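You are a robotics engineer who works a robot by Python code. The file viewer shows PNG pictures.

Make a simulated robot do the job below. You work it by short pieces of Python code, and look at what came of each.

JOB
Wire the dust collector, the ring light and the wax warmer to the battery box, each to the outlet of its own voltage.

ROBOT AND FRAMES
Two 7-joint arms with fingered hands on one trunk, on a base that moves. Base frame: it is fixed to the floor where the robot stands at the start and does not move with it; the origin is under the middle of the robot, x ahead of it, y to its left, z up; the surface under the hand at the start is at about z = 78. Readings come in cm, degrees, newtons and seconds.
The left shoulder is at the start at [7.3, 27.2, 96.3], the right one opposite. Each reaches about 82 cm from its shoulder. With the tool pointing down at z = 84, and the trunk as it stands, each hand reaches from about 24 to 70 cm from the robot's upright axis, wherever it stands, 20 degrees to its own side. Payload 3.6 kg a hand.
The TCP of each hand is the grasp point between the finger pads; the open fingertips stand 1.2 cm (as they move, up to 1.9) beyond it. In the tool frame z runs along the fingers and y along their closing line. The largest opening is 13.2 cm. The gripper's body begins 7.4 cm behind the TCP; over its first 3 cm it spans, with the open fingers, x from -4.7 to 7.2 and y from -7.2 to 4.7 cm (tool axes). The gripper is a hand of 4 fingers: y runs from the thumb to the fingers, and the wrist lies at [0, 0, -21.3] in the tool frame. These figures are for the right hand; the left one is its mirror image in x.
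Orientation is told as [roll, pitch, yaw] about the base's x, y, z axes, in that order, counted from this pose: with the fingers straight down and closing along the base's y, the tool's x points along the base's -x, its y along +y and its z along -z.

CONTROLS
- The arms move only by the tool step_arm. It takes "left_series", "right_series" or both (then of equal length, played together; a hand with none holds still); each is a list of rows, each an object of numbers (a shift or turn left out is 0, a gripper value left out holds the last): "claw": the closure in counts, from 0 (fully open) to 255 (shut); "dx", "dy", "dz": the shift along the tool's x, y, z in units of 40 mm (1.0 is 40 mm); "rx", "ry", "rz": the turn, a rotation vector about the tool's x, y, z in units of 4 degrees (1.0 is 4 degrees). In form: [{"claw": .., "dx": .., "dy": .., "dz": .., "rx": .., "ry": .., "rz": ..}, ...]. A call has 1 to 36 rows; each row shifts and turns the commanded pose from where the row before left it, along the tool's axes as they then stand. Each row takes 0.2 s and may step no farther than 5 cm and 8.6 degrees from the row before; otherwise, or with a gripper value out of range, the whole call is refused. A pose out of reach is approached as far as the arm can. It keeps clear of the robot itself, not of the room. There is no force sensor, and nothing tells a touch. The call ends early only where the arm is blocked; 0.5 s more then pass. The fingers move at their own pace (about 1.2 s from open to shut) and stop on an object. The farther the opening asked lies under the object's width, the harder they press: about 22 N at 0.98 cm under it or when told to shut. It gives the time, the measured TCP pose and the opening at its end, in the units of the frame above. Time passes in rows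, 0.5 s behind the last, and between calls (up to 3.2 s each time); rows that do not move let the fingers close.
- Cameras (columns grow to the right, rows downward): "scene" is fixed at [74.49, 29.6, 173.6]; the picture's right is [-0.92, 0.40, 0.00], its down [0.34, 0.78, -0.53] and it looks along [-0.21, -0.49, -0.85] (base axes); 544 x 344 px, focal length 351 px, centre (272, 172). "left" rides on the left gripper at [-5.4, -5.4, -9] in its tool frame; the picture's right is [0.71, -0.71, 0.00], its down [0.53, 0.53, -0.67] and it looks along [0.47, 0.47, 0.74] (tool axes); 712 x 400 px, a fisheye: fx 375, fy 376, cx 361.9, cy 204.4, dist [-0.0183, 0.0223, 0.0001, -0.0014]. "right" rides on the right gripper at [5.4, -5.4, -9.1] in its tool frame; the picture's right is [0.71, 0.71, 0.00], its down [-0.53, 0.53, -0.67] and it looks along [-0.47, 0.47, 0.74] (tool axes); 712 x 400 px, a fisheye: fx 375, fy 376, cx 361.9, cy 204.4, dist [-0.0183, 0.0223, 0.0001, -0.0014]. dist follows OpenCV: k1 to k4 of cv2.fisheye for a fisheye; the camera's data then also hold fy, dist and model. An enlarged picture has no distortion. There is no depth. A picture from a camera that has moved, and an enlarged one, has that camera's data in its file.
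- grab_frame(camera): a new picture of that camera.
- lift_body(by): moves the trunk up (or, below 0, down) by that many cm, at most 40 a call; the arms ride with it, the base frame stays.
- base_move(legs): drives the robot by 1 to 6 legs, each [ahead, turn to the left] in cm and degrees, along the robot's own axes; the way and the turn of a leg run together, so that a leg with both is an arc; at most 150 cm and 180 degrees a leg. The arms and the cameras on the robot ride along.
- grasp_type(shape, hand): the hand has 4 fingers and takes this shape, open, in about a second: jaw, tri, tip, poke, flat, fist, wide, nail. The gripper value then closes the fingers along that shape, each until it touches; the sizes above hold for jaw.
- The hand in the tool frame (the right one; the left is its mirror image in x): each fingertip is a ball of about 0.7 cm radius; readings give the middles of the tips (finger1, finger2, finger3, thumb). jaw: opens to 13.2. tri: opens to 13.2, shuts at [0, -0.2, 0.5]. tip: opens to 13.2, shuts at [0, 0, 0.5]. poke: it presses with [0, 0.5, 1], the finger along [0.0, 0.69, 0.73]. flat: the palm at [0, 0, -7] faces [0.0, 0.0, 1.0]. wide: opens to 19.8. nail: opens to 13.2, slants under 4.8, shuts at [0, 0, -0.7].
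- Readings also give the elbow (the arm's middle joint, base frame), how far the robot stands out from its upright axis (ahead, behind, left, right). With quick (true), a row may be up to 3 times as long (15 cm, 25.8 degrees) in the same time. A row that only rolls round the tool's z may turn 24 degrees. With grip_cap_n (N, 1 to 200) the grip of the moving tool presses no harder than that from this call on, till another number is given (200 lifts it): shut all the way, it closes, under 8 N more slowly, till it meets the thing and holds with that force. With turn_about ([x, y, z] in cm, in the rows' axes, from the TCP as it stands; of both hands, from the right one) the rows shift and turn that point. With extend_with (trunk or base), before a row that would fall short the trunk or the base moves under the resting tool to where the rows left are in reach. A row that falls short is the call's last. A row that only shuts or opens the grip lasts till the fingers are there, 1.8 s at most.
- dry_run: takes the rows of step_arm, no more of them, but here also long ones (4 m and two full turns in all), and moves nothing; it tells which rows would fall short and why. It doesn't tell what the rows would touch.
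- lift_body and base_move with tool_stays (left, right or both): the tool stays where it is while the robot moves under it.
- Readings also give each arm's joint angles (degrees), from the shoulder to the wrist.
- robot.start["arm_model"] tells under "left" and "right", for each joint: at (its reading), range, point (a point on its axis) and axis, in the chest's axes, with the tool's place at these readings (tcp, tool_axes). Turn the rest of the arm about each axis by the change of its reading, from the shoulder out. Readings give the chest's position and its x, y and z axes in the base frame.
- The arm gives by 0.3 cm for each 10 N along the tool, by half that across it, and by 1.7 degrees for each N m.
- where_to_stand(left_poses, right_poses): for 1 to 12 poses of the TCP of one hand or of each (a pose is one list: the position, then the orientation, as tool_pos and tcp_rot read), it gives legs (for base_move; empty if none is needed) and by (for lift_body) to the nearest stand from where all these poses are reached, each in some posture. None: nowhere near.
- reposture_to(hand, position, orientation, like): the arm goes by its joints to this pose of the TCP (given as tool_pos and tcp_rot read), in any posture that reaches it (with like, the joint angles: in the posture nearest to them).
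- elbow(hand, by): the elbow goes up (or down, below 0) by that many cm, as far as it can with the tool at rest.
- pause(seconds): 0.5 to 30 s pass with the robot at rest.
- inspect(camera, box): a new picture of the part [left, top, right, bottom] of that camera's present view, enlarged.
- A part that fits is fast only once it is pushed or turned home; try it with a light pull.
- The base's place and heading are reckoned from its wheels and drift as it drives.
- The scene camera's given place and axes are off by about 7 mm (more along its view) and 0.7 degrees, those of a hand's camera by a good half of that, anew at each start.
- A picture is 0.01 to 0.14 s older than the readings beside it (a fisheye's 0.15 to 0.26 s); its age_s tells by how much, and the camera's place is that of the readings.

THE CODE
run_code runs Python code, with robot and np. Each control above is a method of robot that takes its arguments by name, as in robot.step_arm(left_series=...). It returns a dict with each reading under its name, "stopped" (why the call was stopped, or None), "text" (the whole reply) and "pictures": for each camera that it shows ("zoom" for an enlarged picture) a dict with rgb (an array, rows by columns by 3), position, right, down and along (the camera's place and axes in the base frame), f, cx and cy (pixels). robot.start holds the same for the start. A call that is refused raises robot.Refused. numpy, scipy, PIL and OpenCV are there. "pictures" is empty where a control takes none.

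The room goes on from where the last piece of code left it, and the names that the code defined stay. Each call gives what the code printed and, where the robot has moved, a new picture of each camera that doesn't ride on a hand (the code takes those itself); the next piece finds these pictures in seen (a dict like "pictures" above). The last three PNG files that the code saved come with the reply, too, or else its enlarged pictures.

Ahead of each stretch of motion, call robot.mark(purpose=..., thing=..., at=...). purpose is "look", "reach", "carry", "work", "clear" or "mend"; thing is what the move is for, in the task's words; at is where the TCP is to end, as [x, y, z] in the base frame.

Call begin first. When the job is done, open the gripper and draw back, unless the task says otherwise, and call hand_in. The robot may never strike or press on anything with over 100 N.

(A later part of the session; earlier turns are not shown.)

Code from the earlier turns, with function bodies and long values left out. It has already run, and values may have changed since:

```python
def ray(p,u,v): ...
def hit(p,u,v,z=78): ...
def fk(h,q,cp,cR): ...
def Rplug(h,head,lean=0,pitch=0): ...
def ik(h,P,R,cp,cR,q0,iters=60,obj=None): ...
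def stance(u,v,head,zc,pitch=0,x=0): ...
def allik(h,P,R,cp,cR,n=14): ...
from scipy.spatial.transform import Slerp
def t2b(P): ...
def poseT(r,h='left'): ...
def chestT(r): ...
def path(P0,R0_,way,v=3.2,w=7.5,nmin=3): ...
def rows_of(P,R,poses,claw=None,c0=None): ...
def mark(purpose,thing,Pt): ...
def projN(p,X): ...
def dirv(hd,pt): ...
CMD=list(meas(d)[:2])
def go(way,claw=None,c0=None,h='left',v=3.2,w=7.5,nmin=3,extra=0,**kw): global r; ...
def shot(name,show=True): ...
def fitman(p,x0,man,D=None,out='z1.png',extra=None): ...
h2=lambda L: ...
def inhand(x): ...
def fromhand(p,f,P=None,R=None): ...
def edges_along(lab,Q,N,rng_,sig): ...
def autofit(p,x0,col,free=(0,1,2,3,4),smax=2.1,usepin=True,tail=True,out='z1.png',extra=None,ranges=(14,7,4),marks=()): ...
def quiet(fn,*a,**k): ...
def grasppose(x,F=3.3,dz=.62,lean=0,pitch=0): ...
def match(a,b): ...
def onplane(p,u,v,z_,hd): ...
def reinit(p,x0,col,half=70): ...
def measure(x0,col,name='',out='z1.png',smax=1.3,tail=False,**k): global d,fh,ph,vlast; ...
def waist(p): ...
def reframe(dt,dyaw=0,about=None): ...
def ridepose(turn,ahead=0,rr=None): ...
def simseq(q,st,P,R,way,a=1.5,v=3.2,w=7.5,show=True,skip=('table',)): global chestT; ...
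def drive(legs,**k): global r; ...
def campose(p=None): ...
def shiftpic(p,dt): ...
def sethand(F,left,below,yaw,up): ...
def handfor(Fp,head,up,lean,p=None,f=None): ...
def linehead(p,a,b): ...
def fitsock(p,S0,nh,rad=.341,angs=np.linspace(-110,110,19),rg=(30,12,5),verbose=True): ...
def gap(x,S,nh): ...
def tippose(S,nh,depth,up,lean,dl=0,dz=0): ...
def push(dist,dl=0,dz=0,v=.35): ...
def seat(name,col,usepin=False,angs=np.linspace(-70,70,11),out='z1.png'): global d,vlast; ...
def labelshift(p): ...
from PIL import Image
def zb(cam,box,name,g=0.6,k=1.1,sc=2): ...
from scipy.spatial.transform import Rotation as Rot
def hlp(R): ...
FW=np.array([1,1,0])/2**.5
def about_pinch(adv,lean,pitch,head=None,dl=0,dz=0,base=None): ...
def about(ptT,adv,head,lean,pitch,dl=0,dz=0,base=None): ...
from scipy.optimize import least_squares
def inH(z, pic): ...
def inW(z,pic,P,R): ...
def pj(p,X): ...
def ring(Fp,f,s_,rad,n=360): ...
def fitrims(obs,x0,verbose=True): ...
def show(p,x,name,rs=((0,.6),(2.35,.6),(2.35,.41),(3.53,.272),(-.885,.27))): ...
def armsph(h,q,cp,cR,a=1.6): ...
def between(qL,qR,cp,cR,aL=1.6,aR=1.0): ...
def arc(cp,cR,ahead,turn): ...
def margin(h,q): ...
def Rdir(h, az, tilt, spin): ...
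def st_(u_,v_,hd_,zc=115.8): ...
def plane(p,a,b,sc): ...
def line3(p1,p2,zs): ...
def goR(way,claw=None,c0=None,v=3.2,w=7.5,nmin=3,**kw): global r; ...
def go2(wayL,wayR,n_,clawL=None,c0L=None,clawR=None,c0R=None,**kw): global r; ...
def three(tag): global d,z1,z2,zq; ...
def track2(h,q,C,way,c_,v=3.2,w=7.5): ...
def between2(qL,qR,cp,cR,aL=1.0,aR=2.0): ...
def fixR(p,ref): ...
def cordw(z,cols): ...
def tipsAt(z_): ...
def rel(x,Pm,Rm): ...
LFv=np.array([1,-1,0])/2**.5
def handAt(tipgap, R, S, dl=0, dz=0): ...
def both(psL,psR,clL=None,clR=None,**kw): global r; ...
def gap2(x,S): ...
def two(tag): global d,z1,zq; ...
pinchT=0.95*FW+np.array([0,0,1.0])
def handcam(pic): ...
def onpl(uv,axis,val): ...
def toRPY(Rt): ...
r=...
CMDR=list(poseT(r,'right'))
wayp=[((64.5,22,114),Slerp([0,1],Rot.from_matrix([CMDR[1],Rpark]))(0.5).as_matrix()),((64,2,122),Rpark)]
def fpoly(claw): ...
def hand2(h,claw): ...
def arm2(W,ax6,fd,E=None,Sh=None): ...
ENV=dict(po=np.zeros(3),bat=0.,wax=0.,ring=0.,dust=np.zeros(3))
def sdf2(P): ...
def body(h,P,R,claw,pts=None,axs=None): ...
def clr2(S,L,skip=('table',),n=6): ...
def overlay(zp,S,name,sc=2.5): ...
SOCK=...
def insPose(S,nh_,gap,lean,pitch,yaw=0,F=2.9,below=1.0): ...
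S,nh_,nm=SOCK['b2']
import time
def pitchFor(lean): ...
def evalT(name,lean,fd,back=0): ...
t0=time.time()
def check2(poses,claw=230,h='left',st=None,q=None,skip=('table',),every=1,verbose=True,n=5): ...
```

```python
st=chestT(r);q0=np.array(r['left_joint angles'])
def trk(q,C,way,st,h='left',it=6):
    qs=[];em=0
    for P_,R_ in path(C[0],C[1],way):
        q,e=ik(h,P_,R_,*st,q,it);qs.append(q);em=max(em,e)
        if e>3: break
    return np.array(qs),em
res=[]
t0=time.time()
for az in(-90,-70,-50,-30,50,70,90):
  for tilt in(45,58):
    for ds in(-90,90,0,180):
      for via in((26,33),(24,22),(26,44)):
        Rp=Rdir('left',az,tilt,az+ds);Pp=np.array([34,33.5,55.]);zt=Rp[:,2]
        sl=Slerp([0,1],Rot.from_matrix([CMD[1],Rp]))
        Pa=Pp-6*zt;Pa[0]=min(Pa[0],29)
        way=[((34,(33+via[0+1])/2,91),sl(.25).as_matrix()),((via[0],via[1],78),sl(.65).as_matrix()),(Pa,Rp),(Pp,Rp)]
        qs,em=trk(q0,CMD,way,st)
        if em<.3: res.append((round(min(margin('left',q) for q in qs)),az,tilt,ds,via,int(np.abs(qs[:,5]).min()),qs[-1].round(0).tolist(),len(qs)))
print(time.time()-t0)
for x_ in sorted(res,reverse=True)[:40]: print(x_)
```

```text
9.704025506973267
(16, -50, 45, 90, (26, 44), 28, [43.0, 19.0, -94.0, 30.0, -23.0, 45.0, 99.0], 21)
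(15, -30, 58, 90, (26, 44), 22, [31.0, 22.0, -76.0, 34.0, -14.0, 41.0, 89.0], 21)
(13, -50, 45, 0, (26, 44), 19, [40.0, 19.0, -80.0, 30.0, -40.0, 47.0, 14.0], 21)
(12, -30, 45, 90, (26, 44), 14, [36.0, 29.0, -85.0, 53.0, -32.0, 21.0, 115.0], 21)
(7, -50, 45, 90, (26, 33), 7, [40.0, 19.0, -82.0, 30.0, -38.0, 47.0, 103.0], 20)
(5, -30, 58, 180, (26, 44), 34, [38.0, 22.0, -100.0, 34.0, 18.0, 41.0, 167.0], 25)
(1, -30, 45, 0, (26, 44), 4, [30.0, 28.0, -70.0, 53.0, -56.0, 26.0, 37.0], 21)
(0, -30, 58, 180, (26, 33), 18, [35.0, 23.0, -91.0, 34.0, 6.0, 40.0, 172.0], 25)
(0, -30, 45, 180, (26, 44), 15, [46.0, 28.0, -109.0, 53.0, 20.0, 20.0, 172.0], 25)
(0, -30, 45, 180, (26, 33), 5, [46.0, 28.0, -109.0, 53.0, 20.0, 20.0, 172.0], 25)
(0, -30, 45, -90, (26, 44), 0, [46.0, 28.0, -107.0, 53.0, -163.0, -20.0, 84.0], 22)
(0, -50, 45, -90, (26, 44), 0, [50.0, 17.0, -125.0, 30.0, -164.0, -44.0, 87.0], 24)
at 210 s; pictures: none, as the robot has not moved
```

```python
print(robot.start['chest position'],robot.start['chest axes'],robot.start['trunk travel left (down, up)'])
res=[];t0=time.time()
for (bu,bv,hd) in((12,-7.3,0),(12,-7.3,15),(9.2,-10,10),(9.2,-10,-5),(12,-16,0)):
  for zc in(104,):
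    st1=stance(bu,bv,hd,zc,1.7,.9)
    # the arm follows while the robot moves under the resting tool
    q=q0.copy()
    for t in np.linspace(0,1,12)[1:]:
        s_=stance(15+(bu-15)*t,-4.5+(bv+4.5)*t,44+(hd-44)*t,115.4+(zc-115.4)*t,1.7,.9);q,e=ik('left',*CMD,*s_,q,10)
    print(bu,bv,hd,zc,q.round(0),round(e,2))
    for az in(-60,-30,0,30,60,85):
      for tilt in(50,65):
        for ds in(-90,90,0):
          for via in((26,33),(26,44)):
            Rp=Rdir('left',az,tilt,az+ds);Pp=np.array([34,33.5,49.]);zt=Rp[:,2]
            sl=Slerp([0,1],Rot.from_matrix([CMD[1],Rp]))
            Pa=Pp-6*zt;Pa[0]=min(Pa[0],30)
            way=[((34,(33+via[1])/2,90),sl(.25).as_matrix()),((via[0],via[1],77),sl(.65).as_matrix()),(Pa,Rp),(Pp,Rp)]
            qs,em=trk(q,CMD,way,st1)
            if em<.3: res.append((round(min(margin('left',q) for q in qs)),(bu,bv,hd),az,tilt,ds,via,int(np.abs(qs[:,5]).min()),qs[-1].round(0).tolist(),len(qs)))
print(time.time()-t0)
for x_ in sorted(res,reverse=True)[:30]: print(x_)
```

```text
[3.84, -0.04, 93.16] [[0.9837, 0.0001, -0.1796], [-0.0001, 1.0, 0.0001], [0.1796, 0.0, 0.9837]] [-20.8, 46.7]
12 -7.3 0 104 [ 149.  102. -147.  128.  -82.   67.  172.] 1.8
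12 -7.3 15 104 [ 140.   65. -146.  114.  -58.   43.  162.] 0.0
9.2 -10 10 104 [ 139.   74. -147.  110.  -61.   48.  160.] 0.07
9.2 -10 -5 104 [ 152.  116. -146.  124.  -86.   78.  171.] 0.0
12 -16 0 104 [ 150.  116. -146.  118.  -85.   78.  159.] 0.0
14.093110799789429
at 210 s; pictures: none, as the robot has not moved
```

```python
def wts(poses,h='left'):
    L=[[float(v) for v in np.r_[t2b(np.array(P,float)),toRPY(R)]] for P,R in poses]
    o=robot.where_to_stand(**{h+'_poses':L});return o['text'].replace('\n',' | ')[:200]
for P,R in(((34,33.5,52),Rdir('left',24,45,-66)),((34,33.5,49),Rdir('left',24,45,-66)),((42,-3,83),Rdir('left',-60,45,90)),((42,-3,83),Rdir('left',-60,25,90)),((42,-3,83),Rdir('left',0,0,90)),((42,3,85),Rdir('left',0,0,90)),((42,-3,83),Rdir('left',-90,55,0)),((32,31,110),Rdir('left',24,30,-66))):
    print(P,wts([(P,R)]))
```

```text
(34, 33.5, 52) legs: [] | by: -10.0
(34, 33.5, 49) legs: [] | by: -20.0
(42, -3, 83) legs: [] | by: 0.0
(42, -3, 83) legs: [] | by: 0.0
(42, -3, 83) legs: [[0.0, -90.0], [7.5, 0.0], [0.0, 90.0]] | by: 0.0
(42, 3, 85) legs: [[0.0, -90.0], [7.5, 0.0], [0.0, 90.0]] | by: 0.0
(42, -3, 83) legs: [] | by: -10.0
(32, 31, 110) legs: [] | by: 0.0
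at 210 s; pictures: scene
```

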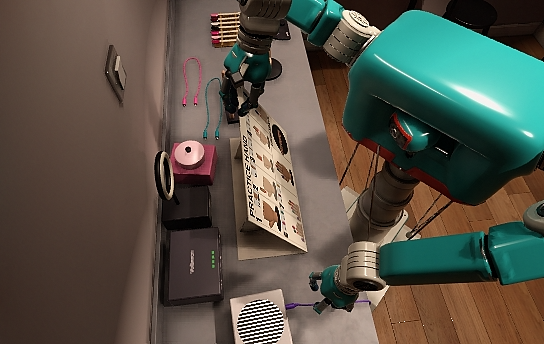

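```python
st=chestT(r)
def up(st,dz): return (st[0]+[0,0,dz],st[1])
res=[];t0=time.time()
for az in(0,25,50):
  for tilt in(40,52):
    for ds in(-90,90,0):
        Rp=Rdir('left',az,tilt,az+ds);Pp=np.array([34,33.5,53.])
        sols=[s for s in allik('left',Pp,Rp,*st,n=8) if s[5]<-15 and margin('left',s)>12]
        if not sols: print(az,tilt,ds,'none');continue
        sols=sols[::max(1,len(sols)//4)]
        for s in sols:
            R2=Rdir('left',az,tilt-10,az+ds);R3=Rdir('left',az,20,az+ds)
            qa,e1=trk(s,(Pp,Rp),[((31,33,62),Rp),((30.5,33,78),R2),((32,32,94),R3)],st)
            if e1>.3: continue
            R4=Rdir('left',-60,25,az+ds)
            qb,e2=trk(qa[-1],(np.array([32,32,109.]),R3),[((41.5,28,110),Rdir('left',0,15,az+ds)),((42,-3,83),R4)],up(st,15))
            qq=np.r_[qa,qb];el=fk('left',s,*st)[2][3]
            res.append((round(min(margin('left',q) for q in qq)),az,tilt,ds,round(e2,1),int(np.abs(qq[:,5]).min()),int(qq[:,3].max()),s.round().astype(int).tolist(),el.round().astype(int).tolist(),qa[-1].round().astype(int).tolist(),qb[-1].round().astype(int).tolist()))
print(time.time()-t0)
for x_ in sorted(res,reverse=True)[:30]: print(x_)
```

```text
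14.820898056030273
(12, 50, 40, 0, np.float64(0.0), 51, 132, [42, 14, -108, 62, -2, -57, 80], [10, 34, 92], [83, 49, -79, 131, 67, -88, 61], [55, -6, -94, 76, 54, -51, 61])
(12, 50, 40, -90, np.float64(0.0), 53, 132, [40, 14, -105, 62, -4, -57, -13], [9, 33, 91], [78, 48, -74, 131, 66, -93, -31], [52, -6, -91, 76, 51, -54, -32])
(12, 50, 40, -90, np.float64(0.0), 31, 131, [54, 7, -131, 62, 11, -56, 8], [15, 33, 95], [114, 47, -112, 131, 73, -60, -18], [76, -11, -113, 76, 67, -31, -12])
(10, 50, 52, 0, np.float64(0.0), 56, 133, [36, 10, -107, 55, -18, -63, 88], [9, 30, 89], [73, 47, -68, 131, 64, -97, 57], [48, -6, -87, 76, 49, -57, 55])
(10, 50, 52, 0, np.float64(0.0), 34, 133, [48, 3, -134, 54, 2, -65, 104], [14, 30, 92], [109, 48, -107, 131, 72, -65, 70], [73, -10, -110, 76, 65, -35, 75])
(10, 50, 52, -90, np.float64(0.0), 58, 133, [35, 10, -105, 55, -20, -62, -4], [8, 30, 89], [70, 45, -65, 131, 62, -100, -34], [46, -6, -86, 76, 47, -58, -37])
(10, 50, 52, -90, np.float64(0.0), 36, 133, [47, 3, -132, 54, 0, -65, 13], [14, 30, 92], [106, 49, -103, 131, 72, -68, -21], [71, -9, -108, 76, 64, -37, -17])
(10, 50, 40, 90, np.float64(0.0), 58, 131, [35, 15, -94, 62, -9, -56, 159], [7, 33, 90], [66, 43, -60, 131, 60, -105, 143], [43, -7, -83, 76, 45, -61, 141])
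(10, 50, 40, 0, np.float64(0.0), 27, 131, [55, 5, -134, 62, 14, -55, 101], [16, 33, 95], [119, 44, -117, 131, 74, -55, 74], [80, -13, -116, 76, 69, -27, 81])
(10, 25, 40, 90, np.float64(0.0), 41, 134, [40, 23, -104, 67, -17, -39, 156], [6, 37, 92], [93, 57, -92, 134, 68, -68, 128], [65, -8, -103, 76, 60, -42, 134])
(10, 25, 40, 90, np.float64(0.0), 35, 133, [23, 22, -74, 67, -19, -33, 125], [0, 32, 88], [59, 46, -53, 133, 60, -99, 113], [42, -7, -81, 76, 43, -62, 115])
(10, 25, 40, 0, np.float64(0.0), 39, 134, [35, 24, -95, 67, -18, -38, 58], [4, 36, 91], [82, 56, -79, 134, 67, -77, 34], [58, -7, -96, 76, 55, -49, 38])
(10, 25, 40, -90, np.float64(0.0), 39, 134, [36, 24, -96, 67, -18, -38, -31], [4, 36, 91], [83, 56, -81, 134, 67, -76, -55], [59, -7, -97, 76, 56, -48, -51])
(8, 25, 52, 90, np.float64(0.0), 30, 136, [17, 20, -70, 61, -54, -29, 151], [-1, 29, 87], [57, 46, -52, 133, 60, -100, 113], [41, -7, -81, 76, 43, -62, 114])
(8, 25, 52, 90, np.float64(0.0), 25, 136, [12, 17, -59, 61, -57, -23, 142], [-3, 27, 86], [51, 40, -44, 133, 56, -107, 108], [35, -8, -76, 76, 38, -66, 109])
(8, 25, 52, 0, np.float64(0.0), 28, 136, [15, 19, -66, 61, -55, -27, 58], [-2, 29, 86], [55, 44, -49, 133, 58, -102, 21], [39, -7, -79, 76, 41, -64, 22])
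(8, 25, 52, -90, np.float64(0.0), 28, 136, [15, 19, -66, 61, -56, -27, -32], [-2, 29, 86], [55, 44, -49, 133, 58, -103, -69], [39, -7, -79, 76, 41, -64, -68])
(7, 25, 52, 90, np.float64(0.0), 35, 136, [22, 21, -81, 61, -51, -34, 158], [0, 32, 88], [66, 51, -61, 133, 63, -91, 118], [47, -6, -86, 76, 48, -58, 119])
(7, 25, 52, 0, np.float64(0.0), 39, 136, [38, 20, -111, 61, -38, -47, 88], [6, 35, 91], [98, 56, -97, 134, 68, -64, 40], [68, -8, -106, 76, 62, -39, 46])
(7, 25, 52, 0, np.float64(0.0), 39, 136, [26, 22, -89, 61, -48, -38, 73], [1, 33, 88], [73, 54, -69, 133, 65, -85, 31], [52, -6, -91, 76, 51, -54, 33])
(7, 25, 52, -90, np.float64(0.0), 39, 136, [38, 20, -110, 61, -38, -46, -2], [6, 35, 91], [97, 56, -96, 134, 68, -64, -50], [68, -8, -105, 76, 62, -40, -44])
(7, 25, 52, -90, np.float64(0.0), 39, 136, [26, 22, -88, 61, -48, -37, -17], [1, 33, 88], [73, 54, -69, 133, 65, -85, -59], [51, -6, -90, 76, 51, -54, -57])
(7, 0, 52, 0, np.float64(0.0), 13, 134, [29, 26, -88, 56, -93, -16, 103], [1, 35, 90], [118, 55, -123, 132, 73, -35, 15], [86, -16, -122, 76, 72, -21, 36])
(4, 25, 40, -90, np.float64(0.0), 32, 133, [16, 20, -62, 67, -18, -31, -70], [-2, 30, 87], [48, 37, -41, 132, 53, -111, -75], [33, -9, -73, 76, 36, -68, -74])
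(4, 0, 40, -90, np.float64(0.0), 18, 131, [17, 23, -57, 63, 34, -16, -139], [-2, 31, 87], [42, 35, -32, 131, 57, -109, -106], [31, -9, -72, 76, 35, -69, -100])
(3, 25, 40, 0, np.float64(0.0), 32, 133, [16, 19, -61, 67, -17, -30, 19], [-2, 29, 87], [47, 36, -40, 132, 52, -112, 14], [32, -9, -73, 76, 35, -68, 16])
(2, 25, 52, 90, np.float64(0.0), 20, 135, [7, 14, -49, 60, -59, -18, 133], [-3, 25, 85], [46, 35, -39, 132, 51, -113, 103], [31, -9, -72, 76, 35, -69, 105])
(2, 0, 52, -90, np.float64(0.0), 11, 134, [32, 26, -95, 56, -86, -20, 14], [2, 36, 91], [124, 51, -131, 131, 72, -28, -71], [94, -21, -129, 75, 74, -12, -44])
(1, 25, 52, 0, np.float64(0.0), 7, 136, [48, 13, -133, 60, -26, -54, 102], [11, 35, 93], [129, 43, -132, 133, 66, -34, 56], [96, -22, -130, 75, 73, -10, 74])
(1, 25, 52, -90, np.float64(0.0), 8, 136, [47, 13, -132, 60, -26, -53, 12], [11, 35, 93], [128, 44, -131, 133, 67, -34, -34], [96, -22, -130, 75, 73, -10, -16])
at 210 s; pictures: none, as the robot has not moved
```

```python
def jcheck(qa,qb,st,claw=180,h='left',n=24,skip=()):
    worst={};Ps=[]
    for t in np.linspace(0,1,n):
        q=qa+(qb-qa)*t;P,R,pts,axs=fk(h,q,*st);Ps.append(P);B,L=body(h,P,R,claw,pts,axs)
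        for d_,k,l in clr2(B,L,skip,30):
            if d_<worst.get((k,l),(99,))[0]: worst[(k,l)]=(d_,round(float(t),2))
    return sorted((v_[0],k,v_[1]) for k,v_ in worst.items())[:3],np.array(Ps)
q0=np.array(r['left_joint angles'])
for ds,j7 in((0,80),(-90,-13)):
    Rp=Rdir('left',45,42,45+ds);Pp=np.array([34,33.5,53.]);zt=Rp[:,2]
    qp,e=ik('left',Pp,Rp,*st,[42,14,-108,62,-2,-57,j7]);print('pinch',qp.round(0),e,wts([(Pp,Rp)]))
    for Pi,tl in(((27,28,60),42),((25,30,70),38),((25,32,80),30),((27,33,88),25),((30,34,92),20)):
        Ri=Rdir('left',45,tl,45+ds);qs,em=trk(qp,(Pp,Rp),[(Pp-7*zt,Rp),(Pi,Ri)],st)
        w,Ps=jcheck(q0,qs[-1],st);print(Pi,qs[-1].round(0),round(em,2),w,Ps[::6].round(0).tolist())
```

```text
pinch [  42.   15. -110.   63.   -7.  -55.   81.] 0.00041014534212013625 legs: [] | by: -10.0
(27, 28, 60) [  43.   25. -113.   96.  -10.  -78.   81.] 0.01 [(-5.18, ('table', 'palm'), 0.65), (-3.16, ('table', 'fing'), 0.52), (-2.5, ('table', 'knuck'), 0.39)] [[48.0, 33.0, 92.0], [50.0, 25.0, 82.0], [49.0, 24.0, 75.0], [41.0, 27.0, 67.0]]
(25, 30, 70) [  52.   38. -110.  122.   -1.  -86.   76.] 0.0 [(-3.07, ('table', 'fing'), 0.7), (-2.5, ('table', 'knuck'), 0.65), (0.32, ('table', 'palm'), 0.65)] [[48.0, 33.0, 92.0], [48.0, 24.0, 85.0], [47.0, 23.0, 81.0], [39.0, 28.0, 75.0]]
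(25, 32, 80) [  65.   50. -101.  138.   22.  -86.   70.] 0.0 [(1.04, ('table', 'fing'), 0.83), (2.13, ('table', 'knuck'), 0.78), (4.34, ('poster', 'fing'), 0.3)] [[48.0, 33.0, 92.0], [49.0, 23.0, 89.0], [47.0, 23.0, 88.0], [39.0, 29.0, 84.0]]
(27, 33, 88) [ 76.  55. -90. 141.  46. -84.  64.] 0.0 [(4.95, ('poster', 'fing'), 0.26), (6.01, ('poster', 'knuck'), 0.22), (12.59, ('poster', 'palm'), 0.17)] [[48.0, 33.0, 92.0], [50.0, 22.0, 93.0], [50.0, 24.0, 96.0], [41.0, 30.0, 91.0]]
(30, 34, 92) [ 82.  56. -83. 134.  63. -81.  55.] 0.0 [(4.78, ('poster', 'fing'), 0.26), (5.89, ('poster', 'knuck'), 0.22), (12.54, ('poster', 'palm'), 0.17)] [[48.0, 33.0, 92.0], [52.0, 22.0, 96.0], [53.0, 25.0, 100.0], [44.0, 32.0, 96.0]]
pinch [  42.   15. -109.   63.   -7.  -55.  -10.] 0.0005671667905612815 legs: [] | by: -10.0
(27, 28, 60) [  42.   26. -112.   96.  -10.  -78.  -10.] 0.01 [(-5.18, ('table', 'palm'), 0.65), (-3.75, ('table', 'cam'), 0.48), (-3.19, ('table', 'fing'), 0.52)] [[48.0, 33.0, 92.0], [50.0, 25.0, 82.0], [49.0, 24.0, 75.0], [41.0, 27.0, 67.0]]
(25, 30, 70) [  51.   39. -109.  122.   -1.  -86.  -15.] 0.0 [(-3.16, ('table', 'fing'), 0.65), (-2.49, ('table', 'knuck'), 0.7), (-0.86, ('table', 'cam'), 0.52)] [[48.0, 33.0, 92.0], [48.0, 24.0, 85.0], [47.0, 23.0, 81.0], [39.0, 28.0, 75.0]]
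(25, 32, 80) [  63.   50. -100.  138.   22.  -86.  -21.] 0.0 [(0.97, ('table', 'fing'), 0.83), (2.17, ('table', 'knuck'), 0.78), (4.57, ('poster', 'fing'), 0.35)] [[48.0, 33.0, 92.0], [49.0, 22.0, 89.0], [48.0, 23.0, 88.0], [39.0, 29.0, 84.0]]
(27, 33, 88) [ 74.  55. -89. 141.  46. -85. -27.] 0.0 [(4.84, ('poster', 'fing'), 0.3), (6.2, ('poster', 'knuck'), 0.3), (12.71, ('poster', 'palm'), 0.17)] [[48.0, 33.0, 92.0], [50.0, 21.0, 93.0], [50.0, 24.0, 96.0], [41.0, 30.0, 92.0]]
(30, 34, 92) [ 80.  56. -82. 134.  63. -82. -36.] 0.0 [(4.86, ('poster', 'fing'), 0.26), (6.19, ('poster', 'knuck'), 0.17), (12.64, ('poster', 'palm'), 0.17)] [[48.0, 33.0, 92.0], [52.0, 22.0, 96.0], [53.0, 25.0, 100.0], [45.0, 32.0, 96.0]]
at 210 s; pictures: scene
```

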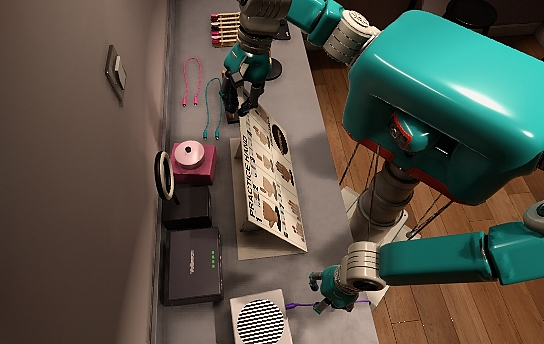

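```python
def dry(way,h='left',C=None):
    C=C or (CMD if h=='left' else CMDR);rows=rows_of(C[0],C[1],[(np.array(P,float),R) for P,R in way])
    o=robot.dry_run(**{h+'_series':rows});print(o['text'][:700]);return o
Rp=Rdir('left',45,42,45);Pp=np.array([34,33.5,53.]);zt=Rp[:,2]
o=dry([((28,38,88),Rdir('left',45,15,0)),((28,38,72),Rdir('left',45,30,0)),(Pp-7*zt,Rdir('left',45,42,0)),(Pp,Rp)])
Rq=Rdir('left',-30,45,-30)
o=dry([((28,44,88),Rdir('left',-30,15,-20)),((26,44,72),Rq),(Pp-7*Rq[:,2],Rq),(Pp,Rq)])
for zz in(56,60,65): print(zz,wts([((34,33.5,zz),Rp)]))
```

```text
left hand would fall short: row 3, 4 (row 3: joint 5, 7 at its end (1 is at the shoulder); short by 16.3 cm and 13.0 degrees; another posture of the arm reaches the last pose; with extend_with the robot looks for a place from which the rows are in reach)
left fingertips at the last pose, as now bent (base frame): [[42.7, 19.5, 50.5], [45.1, 20.8, 53.0], [43.4, 24.1, 53.0], [41.0, 22.8, 50.5]]
every row is in reach
left fingertips at the last pose, as now bent (base frame): [[40.7, 21.1, 50.5], [42.5, 19.2, 53.1], [45.2, 21.7, 53.1], [43.5, 23.5, 50.4]]
56 legs: [] | by: -10.0
60 legs: [] | by: -10.0
65 legs: [] | by: 0.0
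at 210 s; pictures: scene
```

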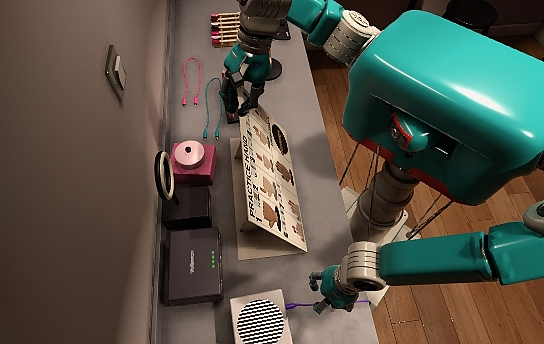

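```python
Rp=Rdir('left',45,42,45);Pp=np.array([34,33.5,53.]);zt=Rp[:,2]
qp,e=ik('left',Pp,Rp,*st,[42,14,-108,62,-2,-57,80])
Pi=np.array([31,38,89.]);Ri=Rdir('left',45,15,45)
wayD=[((28.3,36,79),Rdir('left',45,20,45)),((28,31,66),Rdir('left',45,36,45)),(Pp-7*zt,Rp)]
qs,em=trk(qp,(Pp,Rp),wayD[::-1]+[(Pi,Ri)],st);qi=qs[-1];print(qi.round(0),em)
w,Ps=jcheck(q0,qi,st);print(w,Ps[::4].round(0).tolist())
qs,w,_,_=check2(path(Pi,Ri,wayD),165,q=qi,skip=());print(qs[::2].round(0))
```

```text
[ 86.  58. -93. 124.  68. -69.  45.] 0.0020936032500496553
[(5.77, ('poster', 'fing'), 0.26), (6.9, ('poster', 'knuck'), 0.26), (13.39, ('poster', 'palm'), 0.22)] [[48.0, 33.0, 92.0], [51.0, 26.0, 93.0], [53.0, 25.0, 97.0], [53.0, 30.0, 98.0], [49.0, 35.0, 96.0], [40.0, 38.0, 91.0]]
rows 13 ikerr 0.0 margin 18 q [  45.   22. -111.   86.   -7.  -71.   80.] j4 min/max 86.0 126.0 elbow [ 8. 37. 93.] [(3.08, ('table', 'fing'), 5), (3.09, ('table', 'knuck'), 5), (6.26, ('table', 'palm'), 6), (12.26, ('table', 'wrist'), 8), (13.63, ('table', 'cam'), 6)]
[[  84.   57.  -94.  124.   66.  -69.   47.]
 [  78.   55.  -98.  126.   52.  -68.   54.]
 [  70.   50. -102.  124.   36.  -69.   61.]
 [  61.   42. -105.  120.   19.  -74.   70.]
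 [  53.   35. -109.  111.    4.  -77.   75.]
 [  47.   27. -111.   96.   -4.  -74.   78.]
 [  45.   22. -111.   86.   -7.  -71.   80.]]
at 210 s; pictures: none, as the robot has not moved
```

```python
mark('reach','purple cord',Pp)
r=robot.reposture_to(hand='left', position=[float(v) for v in t2b(Pi)], orientation=[float(v) for v in toRPY(Ri)], like=[float(v) for v in qi])
print(r['stopped'], r['left_joint angles'], poseT(r,'left')[0], r['clock'],chestT(r)[0])
CMD[:]=campose()
print(CMD[0]-Pi,np.degrees(Rot.from_matrix(CMD[1]@Ri.T).as_rotvec()))
d=shot('edge',False);dE=d
def sv(p,name='l.png',g=.6): Image.fromarray(np.clip((p['rgb']/255.)**g*255*1.1,0,255).astype(np.uint8)).resize((p['rgb'].shape[1]*2,p['rgb'].shape[0]*2),Image.LANCZOS).save(name)
sv(d['pic'])
```

```text
None [83.7, 57.8, -90.8, 123.9, 67.6, -70.5, 44.9] [30.93 38.11 88.93] 214.4 [ 14.89  -4.3  115.61]
[-0.05 -0.02  0.  ] [-0.02 -0.19  0.02]
  cam-cmd [0. 0. 0.]
at 214 s; pictures: scene, l.png
```

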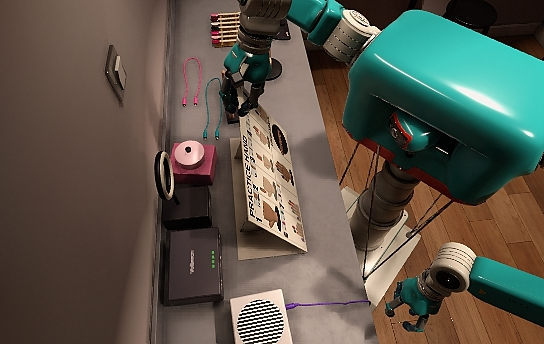

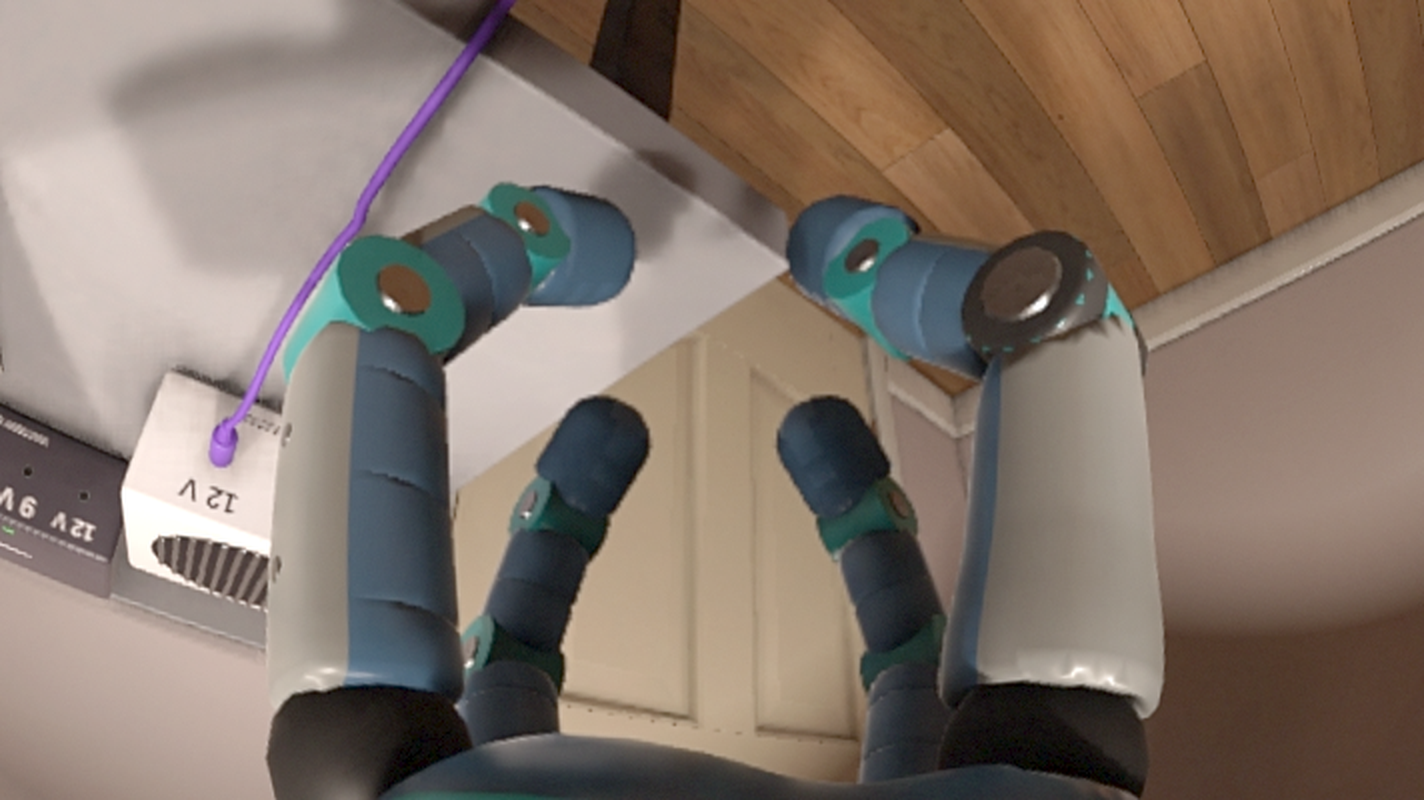

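```python
v=dE['v']
for p_ in((400,0),(620,145),(787,267)): print(hit(v,p_[0]/2,p_[1]/2,78.9).round(2))
print('cord',hit(v,475/2,48/2,79.1).round(2))
R1=Rdir('left',45,36,45)
way=[((27.8,37,79),Rdir('left',45,20,45)),((27.2,33,63),R1)]
qs,w,em,mg=check2(path(*CMD,way),165,skip=())
if em<.2 and w[0][0]>2:
    go(way,claw=160,c0=180);print('reach' in r['text'])
    d=shot('c1',False);dC1=d;sv(d['pic'])
```

```text
[35.05 31.13 78.9 ]
[35.06 38.4  78.9 ]
[35.11 45.42 78.9 ]
cord [34.93 33.48 79.1 ]
rows 11 ikerr 0.0 margin 18 q [  47.   36. -107.  103.   -1.  -71.   73.] j4 min/max 103.0 126.0 elbow [ 4. 42. 97.] [(3.64, ('table', 'fing'), 5), (3.67, ('table', 'knuck'), 5), (6.72, ('table', 'palm'), 6), (12.54, ('table', 'wrist'), 8), (14.18, ('table', 'cam'), 6)]
t 216.8 stopped None P [27.3  33.03 63.02] head 44.7 nose-up 35.8 up [-0.41 -0.42  0.81] w 4.75 q [46.9, 35.7, -106.3, 103.6, -0.6, -71.2, 72.1] elbow [ 3.9 42.7 97.5]
  cmd [27.2 33.  63. ] read-cmd [[0.1, 0.03, 0.02], [-0.0, -0.06, 0.13]] rot [ 0.09  0.32 -0.03]
False
  cam-cmd [ 0.01 -0.05  0.12]
at 217 s; pictures: scene, l.png
```

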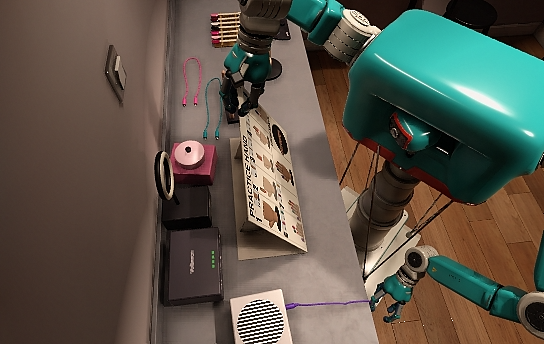

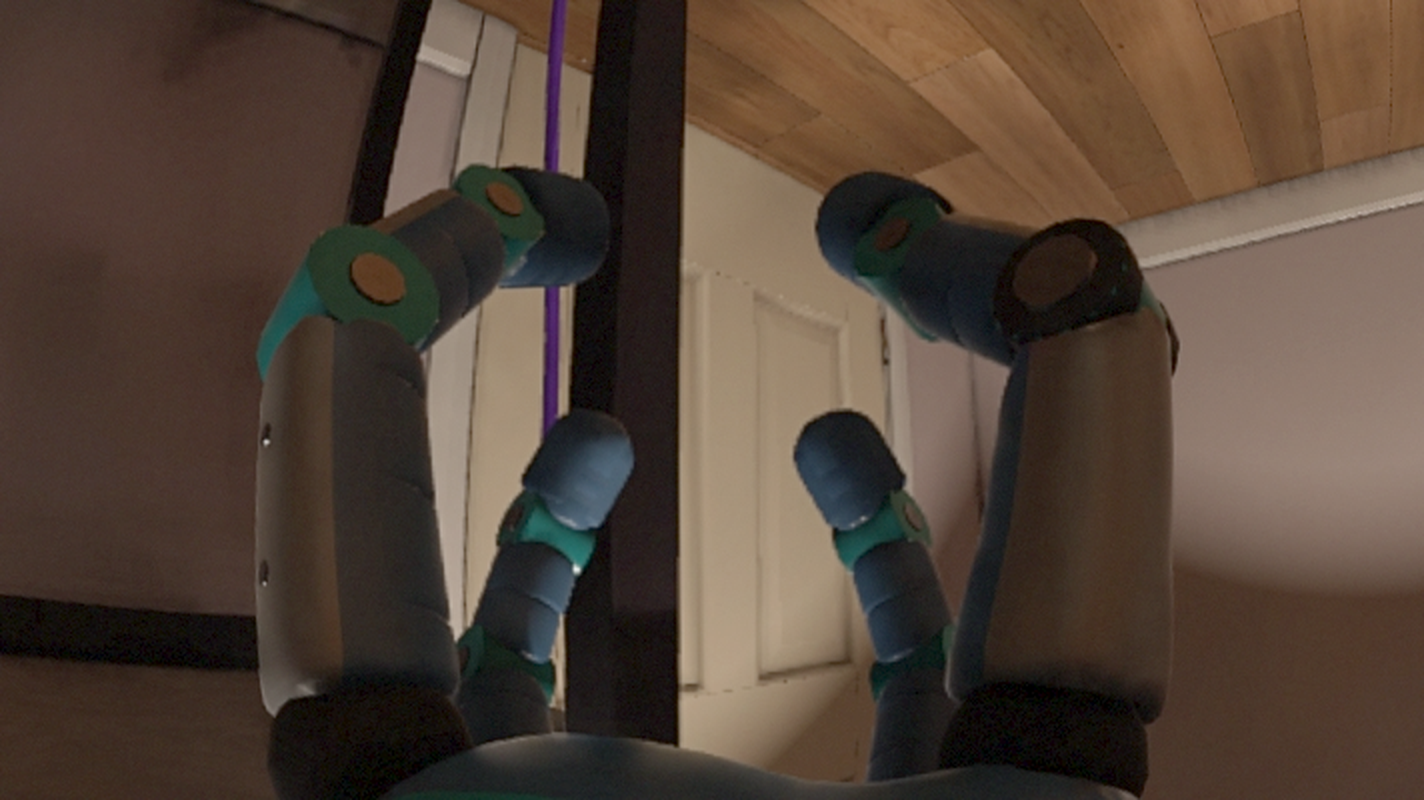

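```python
v=dC1['v'];print(v['position'])
for p_ in((559,20),(552,140),(551,320),(550,420)):
    dd=ray(v,p_[0]/2,p_[1]/2);t=(33.3-v['position'][1])/dd[1];print(np.degrees(np.arctan2(dd[1],dd[0])).round(2),(v['position']+t*dd).round(2))
z1=zb('left',[246,20,306,80],'z1.png',.6,1.1,1)
def cordv(z,rows):
    zz=dict(z);zz['rgb']=np.transpose(z['rgb'],(1,0,2));return cordw(zz,rows)
def cordpos(z,d,rows,dia=.42):
    A=inW(z,d['pic'],*d['cmd']);out=[]
    for row,c,w in cordv(z,rows):
        a,b,m=ray(A,c-w/2+.5,row),ray(A,c+w/2+.5,row),ray(A,c+.5,row);ang=np.arccos(a@b);X=A['position']+m*dia/ang;out.append((A['position'],m));print(row,c,w,X.round(2))
    return out
rC1=cordpos(z1,dC1,[100,250,400,550,680])
```

```text
[19.22 25.17 65.9 ]
29.57 [33.56 33.3  51.52]
30.35 [33.12 33.3  55.84]
31.55 [32.47 33.3  60.73]
31.86 [32.31 33.3  62.95]
100 369.5 54 [35.74 34.56 50.16]
250 371.5 54 [35.92 34.75 51.31]
400 375.0 55 [35.79 34.77 52.72]
550 380.5 56 [35.64 34.79 54.07]
680 549.0 75 [30.78 33.06 57.9 ]
at 217 s; pictures: z1.png
```

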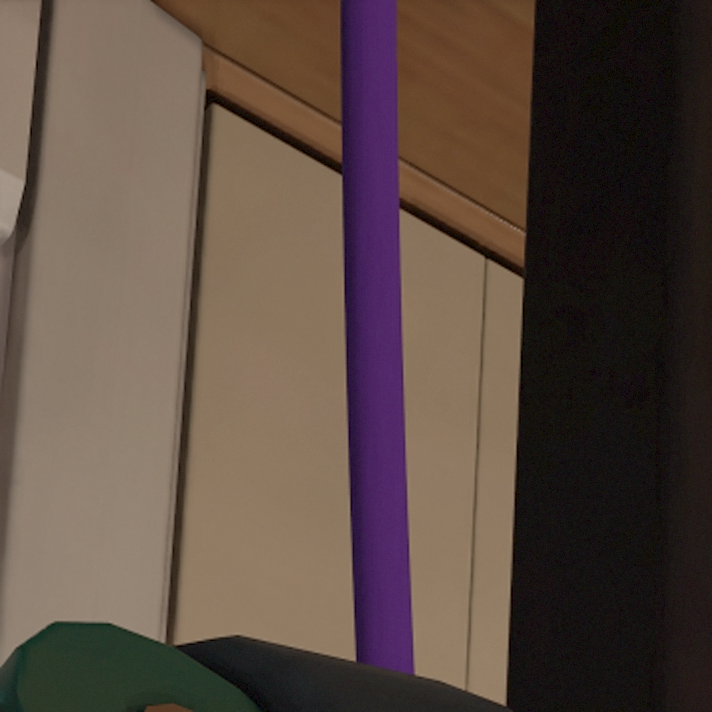

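```python
Pp=np.array([34.0,33.7,53.]);zt=Rp[:,2]
way=[(Pp-7*zt,Rp)]
qs,w,em,mg=check2(path(*CMD,way),160,skip=())
go(way);print('reach' in r['text'])
d=shot('c2',False);dC2=d;sv(d['pic'])
```

```text
rows 5 ikerr 0.01 margin 40 q [  41.   23. -107.   86.   -9.  -70.   76.] j4 min/max 86.0 102.0 elbow [ 6. 37. 93.] []
t 218.1 stopped None P [30.64 30.44 58.27] head 45.2 nose-up 42.0 up [-0.47 -0.48  0.74] w 4.75 q [41.8, 23.5, -107.0, 86.4, -8.5, -70.2, 76.4] elbow [ 6.3 37.3 92.9]
  cmd [30.69 30.39 58.2 ] read-cmd [[-0.05, 0.06, 0.07], [-0.08, -0.1, 0.28]] rot [ 0.04 -0.01  0.18]
False
  cam-cmd [ 0.05 -0.05  0.09]
at 218 s; pictures: scene, l.png
```

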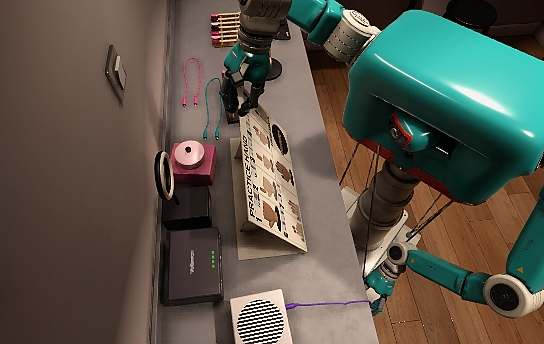

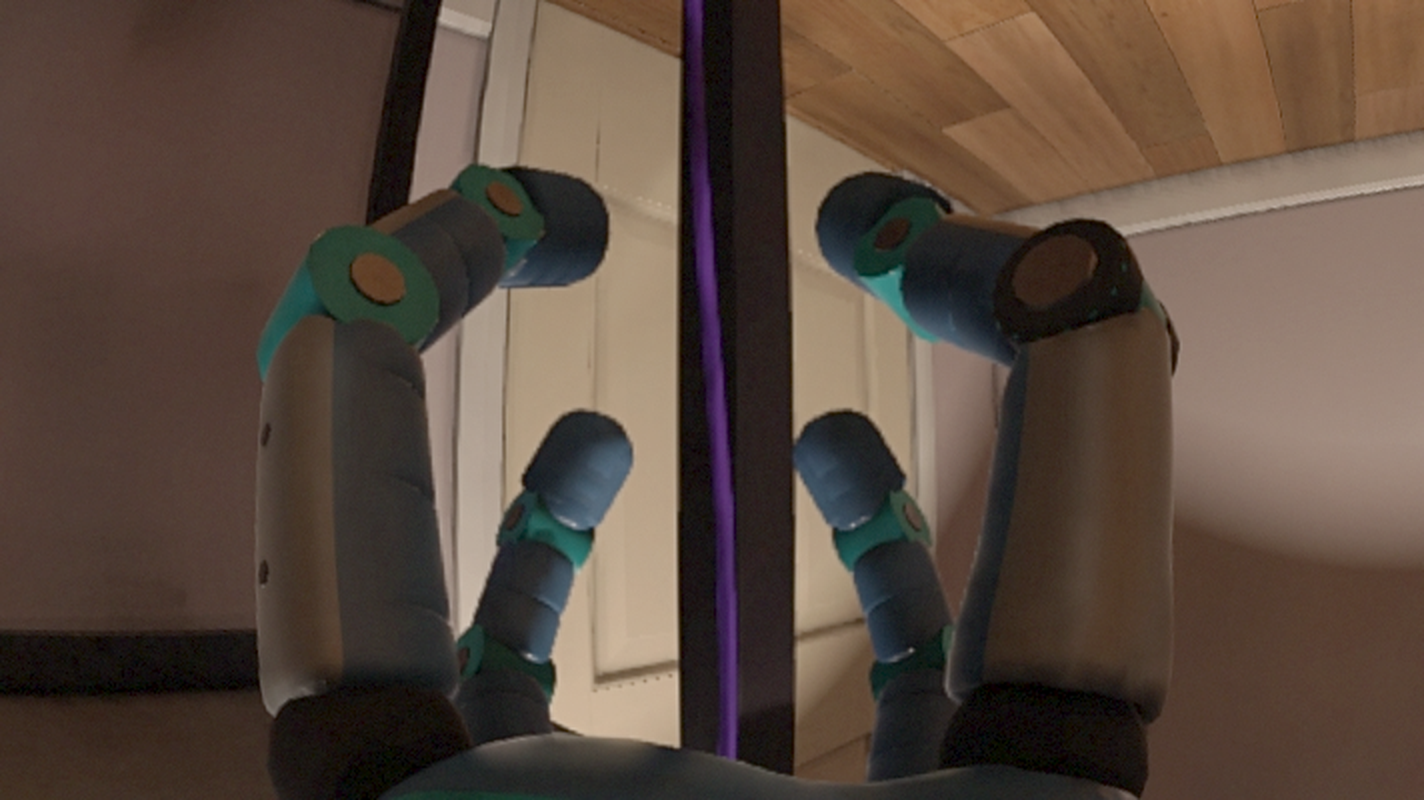

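```python
def cordrows(p,rows,c0,c1):
    im=p['rgb'].astype(float);m=np.clip((im[:,:,2]+im[:,:,0])/2-im[:,:,1]-8,0,None);out=[]
    for row in rows:
        w=m[row-1:row+2,c0:c1].mean(0);w=np.where(w>.5*w.max(),w,0);out.append(((w@np.arange(c0,c1))/w.sum()+.5,row+.5))
    return out
o1=[(dC1['v'],p_) for p_ in cordrows(dC1['pic'],[5,20,40,60,75,150,170,190,205],262,292)]
o2=[(dC2['v'],p_) for p_ in cordrows(dC2['pic'],[5,30,60,90,120,150,180,210,240,270],335,380)]
zs_=np.linspace(42,70,600)
def curve(c): t=(zs_-55)/10;return np.c_[c[0]+c[1]*t+c[2]*t*t,c[3]+c[4]*t+c[5]*t*t,zs_]
def rs(c):
    C=curve(c);o=[]
    for v,p_ in o1+o2:
        Q=projN(v,C);o.append(np.interp(p_[1],Q[:,1],Q[:,0])-p_[0])
    return np.r_[o,c[2]*2,c[5]*2]
s=least_squares(rs,[34,0,0,33.7,0,0]);print(s.x.round(2),s.fun.round(1))
C=curve(s.x)
for zz in(50,53,56,60): print(C[np.abs(zs_-zz).argmin()].round(2))
z1=zb('left',[325,50,385,110],'z1.png',.6,1.1,1);_=cordpos(z1,dC2,[100,350,600])
```

```text
[34.87 -0.2  -0.26 34.41  0.63 -0.09] [-0.4  0.4  0.4  0.5 -0.5 -0.9 -0.6 -0.1  1.2 -0.6  0.1 -0.   0.5  0.6
  0.1 -0.1 -0.8 -0.1  0.2 -0.5 -0.2]
[34.91 34.07 49.99]
[34.9  34.28 52.98]
[34.85 34.47 55.98]
[34.71 34.7  60.  ]
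100 304.5 60 [35.41 34.48 49.77]
350 317.5 62 [35.06 34.27 51.79]
600 333.0 63 [34.92 34.27 53.58]
at 218 s; pictures: z1.png
```

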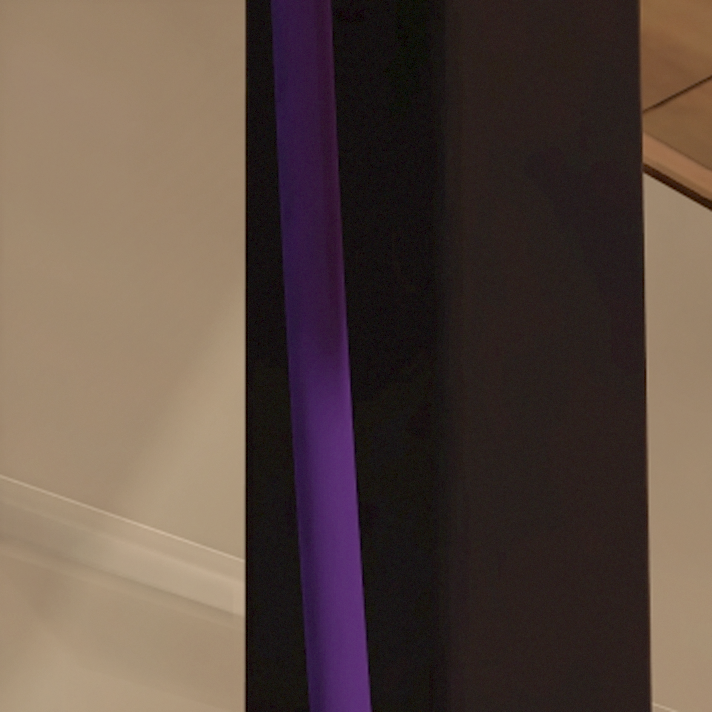

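```python
def xing(a,b):
    (v1,p1),(v2,p2)=a,b;d1=ray(v1,p1[0]/2,p1[1]/2)[:2];d2=ray(v2,p2[0]/2,p2[1]/2)[:2]
    t=np.linalg.solve(np.c_[d1,-d2],(v2['position']-v1['position'])[:2]);return (v1['position'][:2]+t[0]*d1).round(1)
for a,b in((573,680),(616,735),(680,791)): print(xing((dC1['v'],(a,330)),(dC2['v'],(b,330))))
Pp=np.array([34.9,34.28,53.])-.4*Rp[:,2]
B,L=body('left',Pp,Rp,160);print(B[np.argsort(-(B[:,0]+B[:,1]))[:3]].round(1),B[B[:,1].argmax()].round(1))
```

```text
[43.  40.8]
[40.2 40.8]
[40.4 44.2]
[[34.4 37.5 56.2  0. ]
 [38.1 33.7 56.2  0. ]
 [38.  33.9 55.9  0. ]] [33.3 37.7 55.6  0. ]
at 218 s; pictures: none, as the robot has not moved
```

```python
qs,w,em,mg=check2(path(*CMD,[(Pp,Rp)]),160,skip=())
go([(Pp,Rp)],claw=185,c0=160,v=2.2)
d=shot('c3',False);dC3=d;sv(d['pic'])
z1=zb('left',[316,130,396,210],'z1.png',.6,1.1,1)
for o,m in cordpos(z1,d,[100,350,600]): pass
A=inW(z1,d['pic'],*d['cmd'])
```

```text
rows 5 ikerr 0.0 margin 38 q [  41.   15. -106.   62.   -8.  -54.   77.] j4 min/max 62.0 83.0 elbow [ 9. 34. 91.] []
t 219.6 stopped None P [34.62 34.09 53.3 ] head 45.2 nose-up 41.8 up [-0.47 -0.47  0.75] w 3.79 q [40.4, 15.8, -104.8, 62.9, -8.2, -54.4, 76.3] elbow [ 8.8 34.1 91.4]
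  cmd [34.71 34.09 53.3 ] read-cmd [[-0.09, 0.0, 0.0], [-0.23, -0.1, 0.21]] rot [-0.05  0.14  0.2 ]
  cam-cmd [-0.08 -0.18  0.13]
100 362.0 81 [36.12 35.53 50.99]
350 373.5 78 [36.54 36.03 52.18]
600 395.5 92 [35.04 34.66 53.75]
at 220 s; pictures: scene, l.png, z1.png
```

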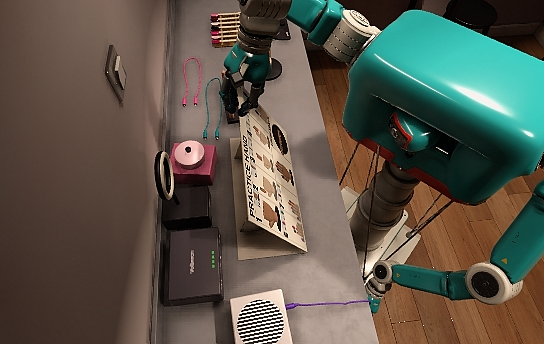

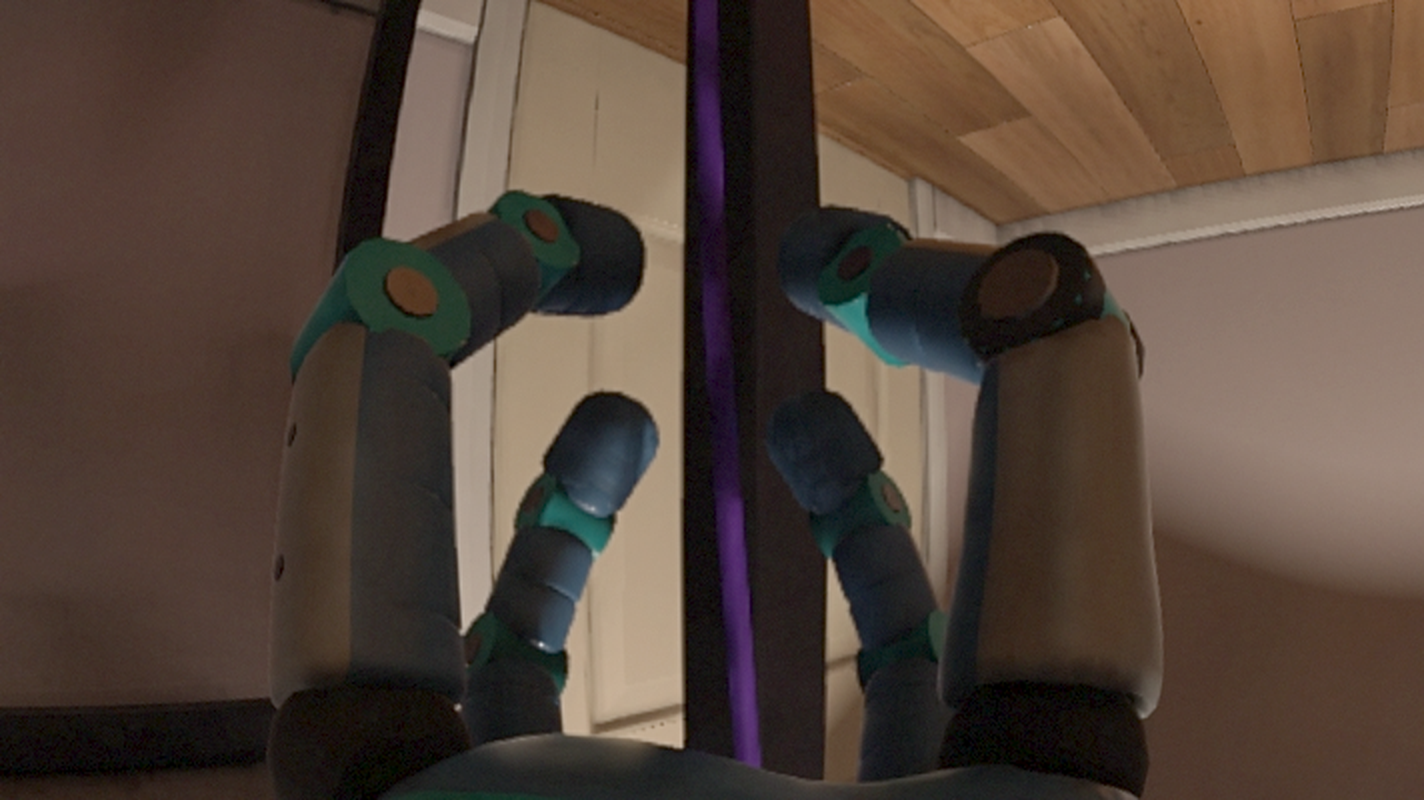

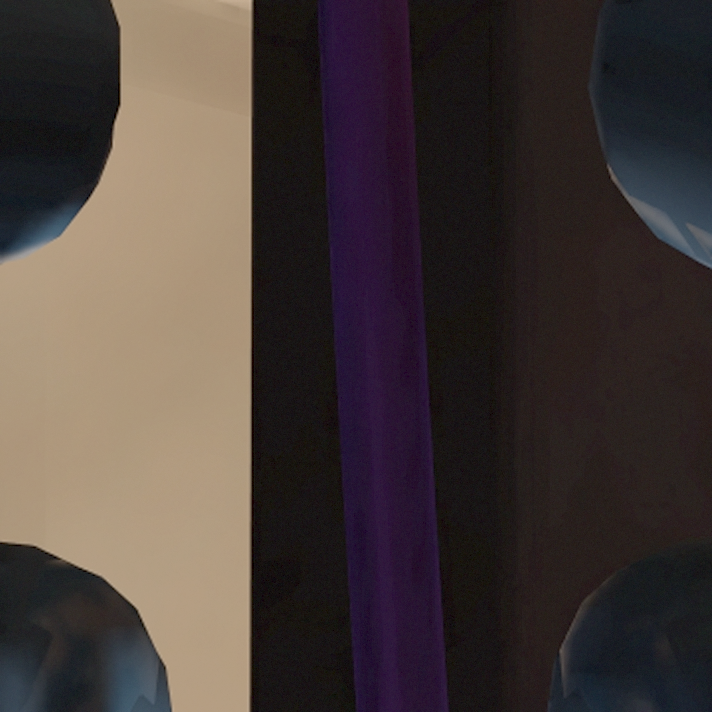

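```python
go([(CMD[0]+.25*CMD[1][:,2],CMD[1])],claw=255,grip_cap_n=15,nmin=3,extra=1)
print(r['left_fingertips'])
d=shot('c4',False);sv(d['pic'])
z1=zb('left',[306,110,406,210],'z1.png',.5,1.2,1)
```

```text
t 222.3 stopped None P [34.76 34.08 53.14] head 45.1 nose-up 41.8 up [-0.47 -0.47  0.75] w 0.03 q [40.3, 15.5, -104.7, 62.1, -8.3, -53.8, 76.3] elbow [ 8.8 33.8 91.3]
  cmd [34.83 34.21 53.11] read-cmd [[-0.07, -0.12, 0.03], [-0.24, -0.16, 0.25]] rot [-0.09  0.12  0.11]
[[-0.46, 0.02, 1.09], [0.03, 0.6, 1.01], [0.38, 0.06, 0.86], [-0.05, -0.61, 0.68]]
  cam-cmd [-0.28 -0.11  0.05]
at 223 s; pictures: scene, l.png, z1.png
```

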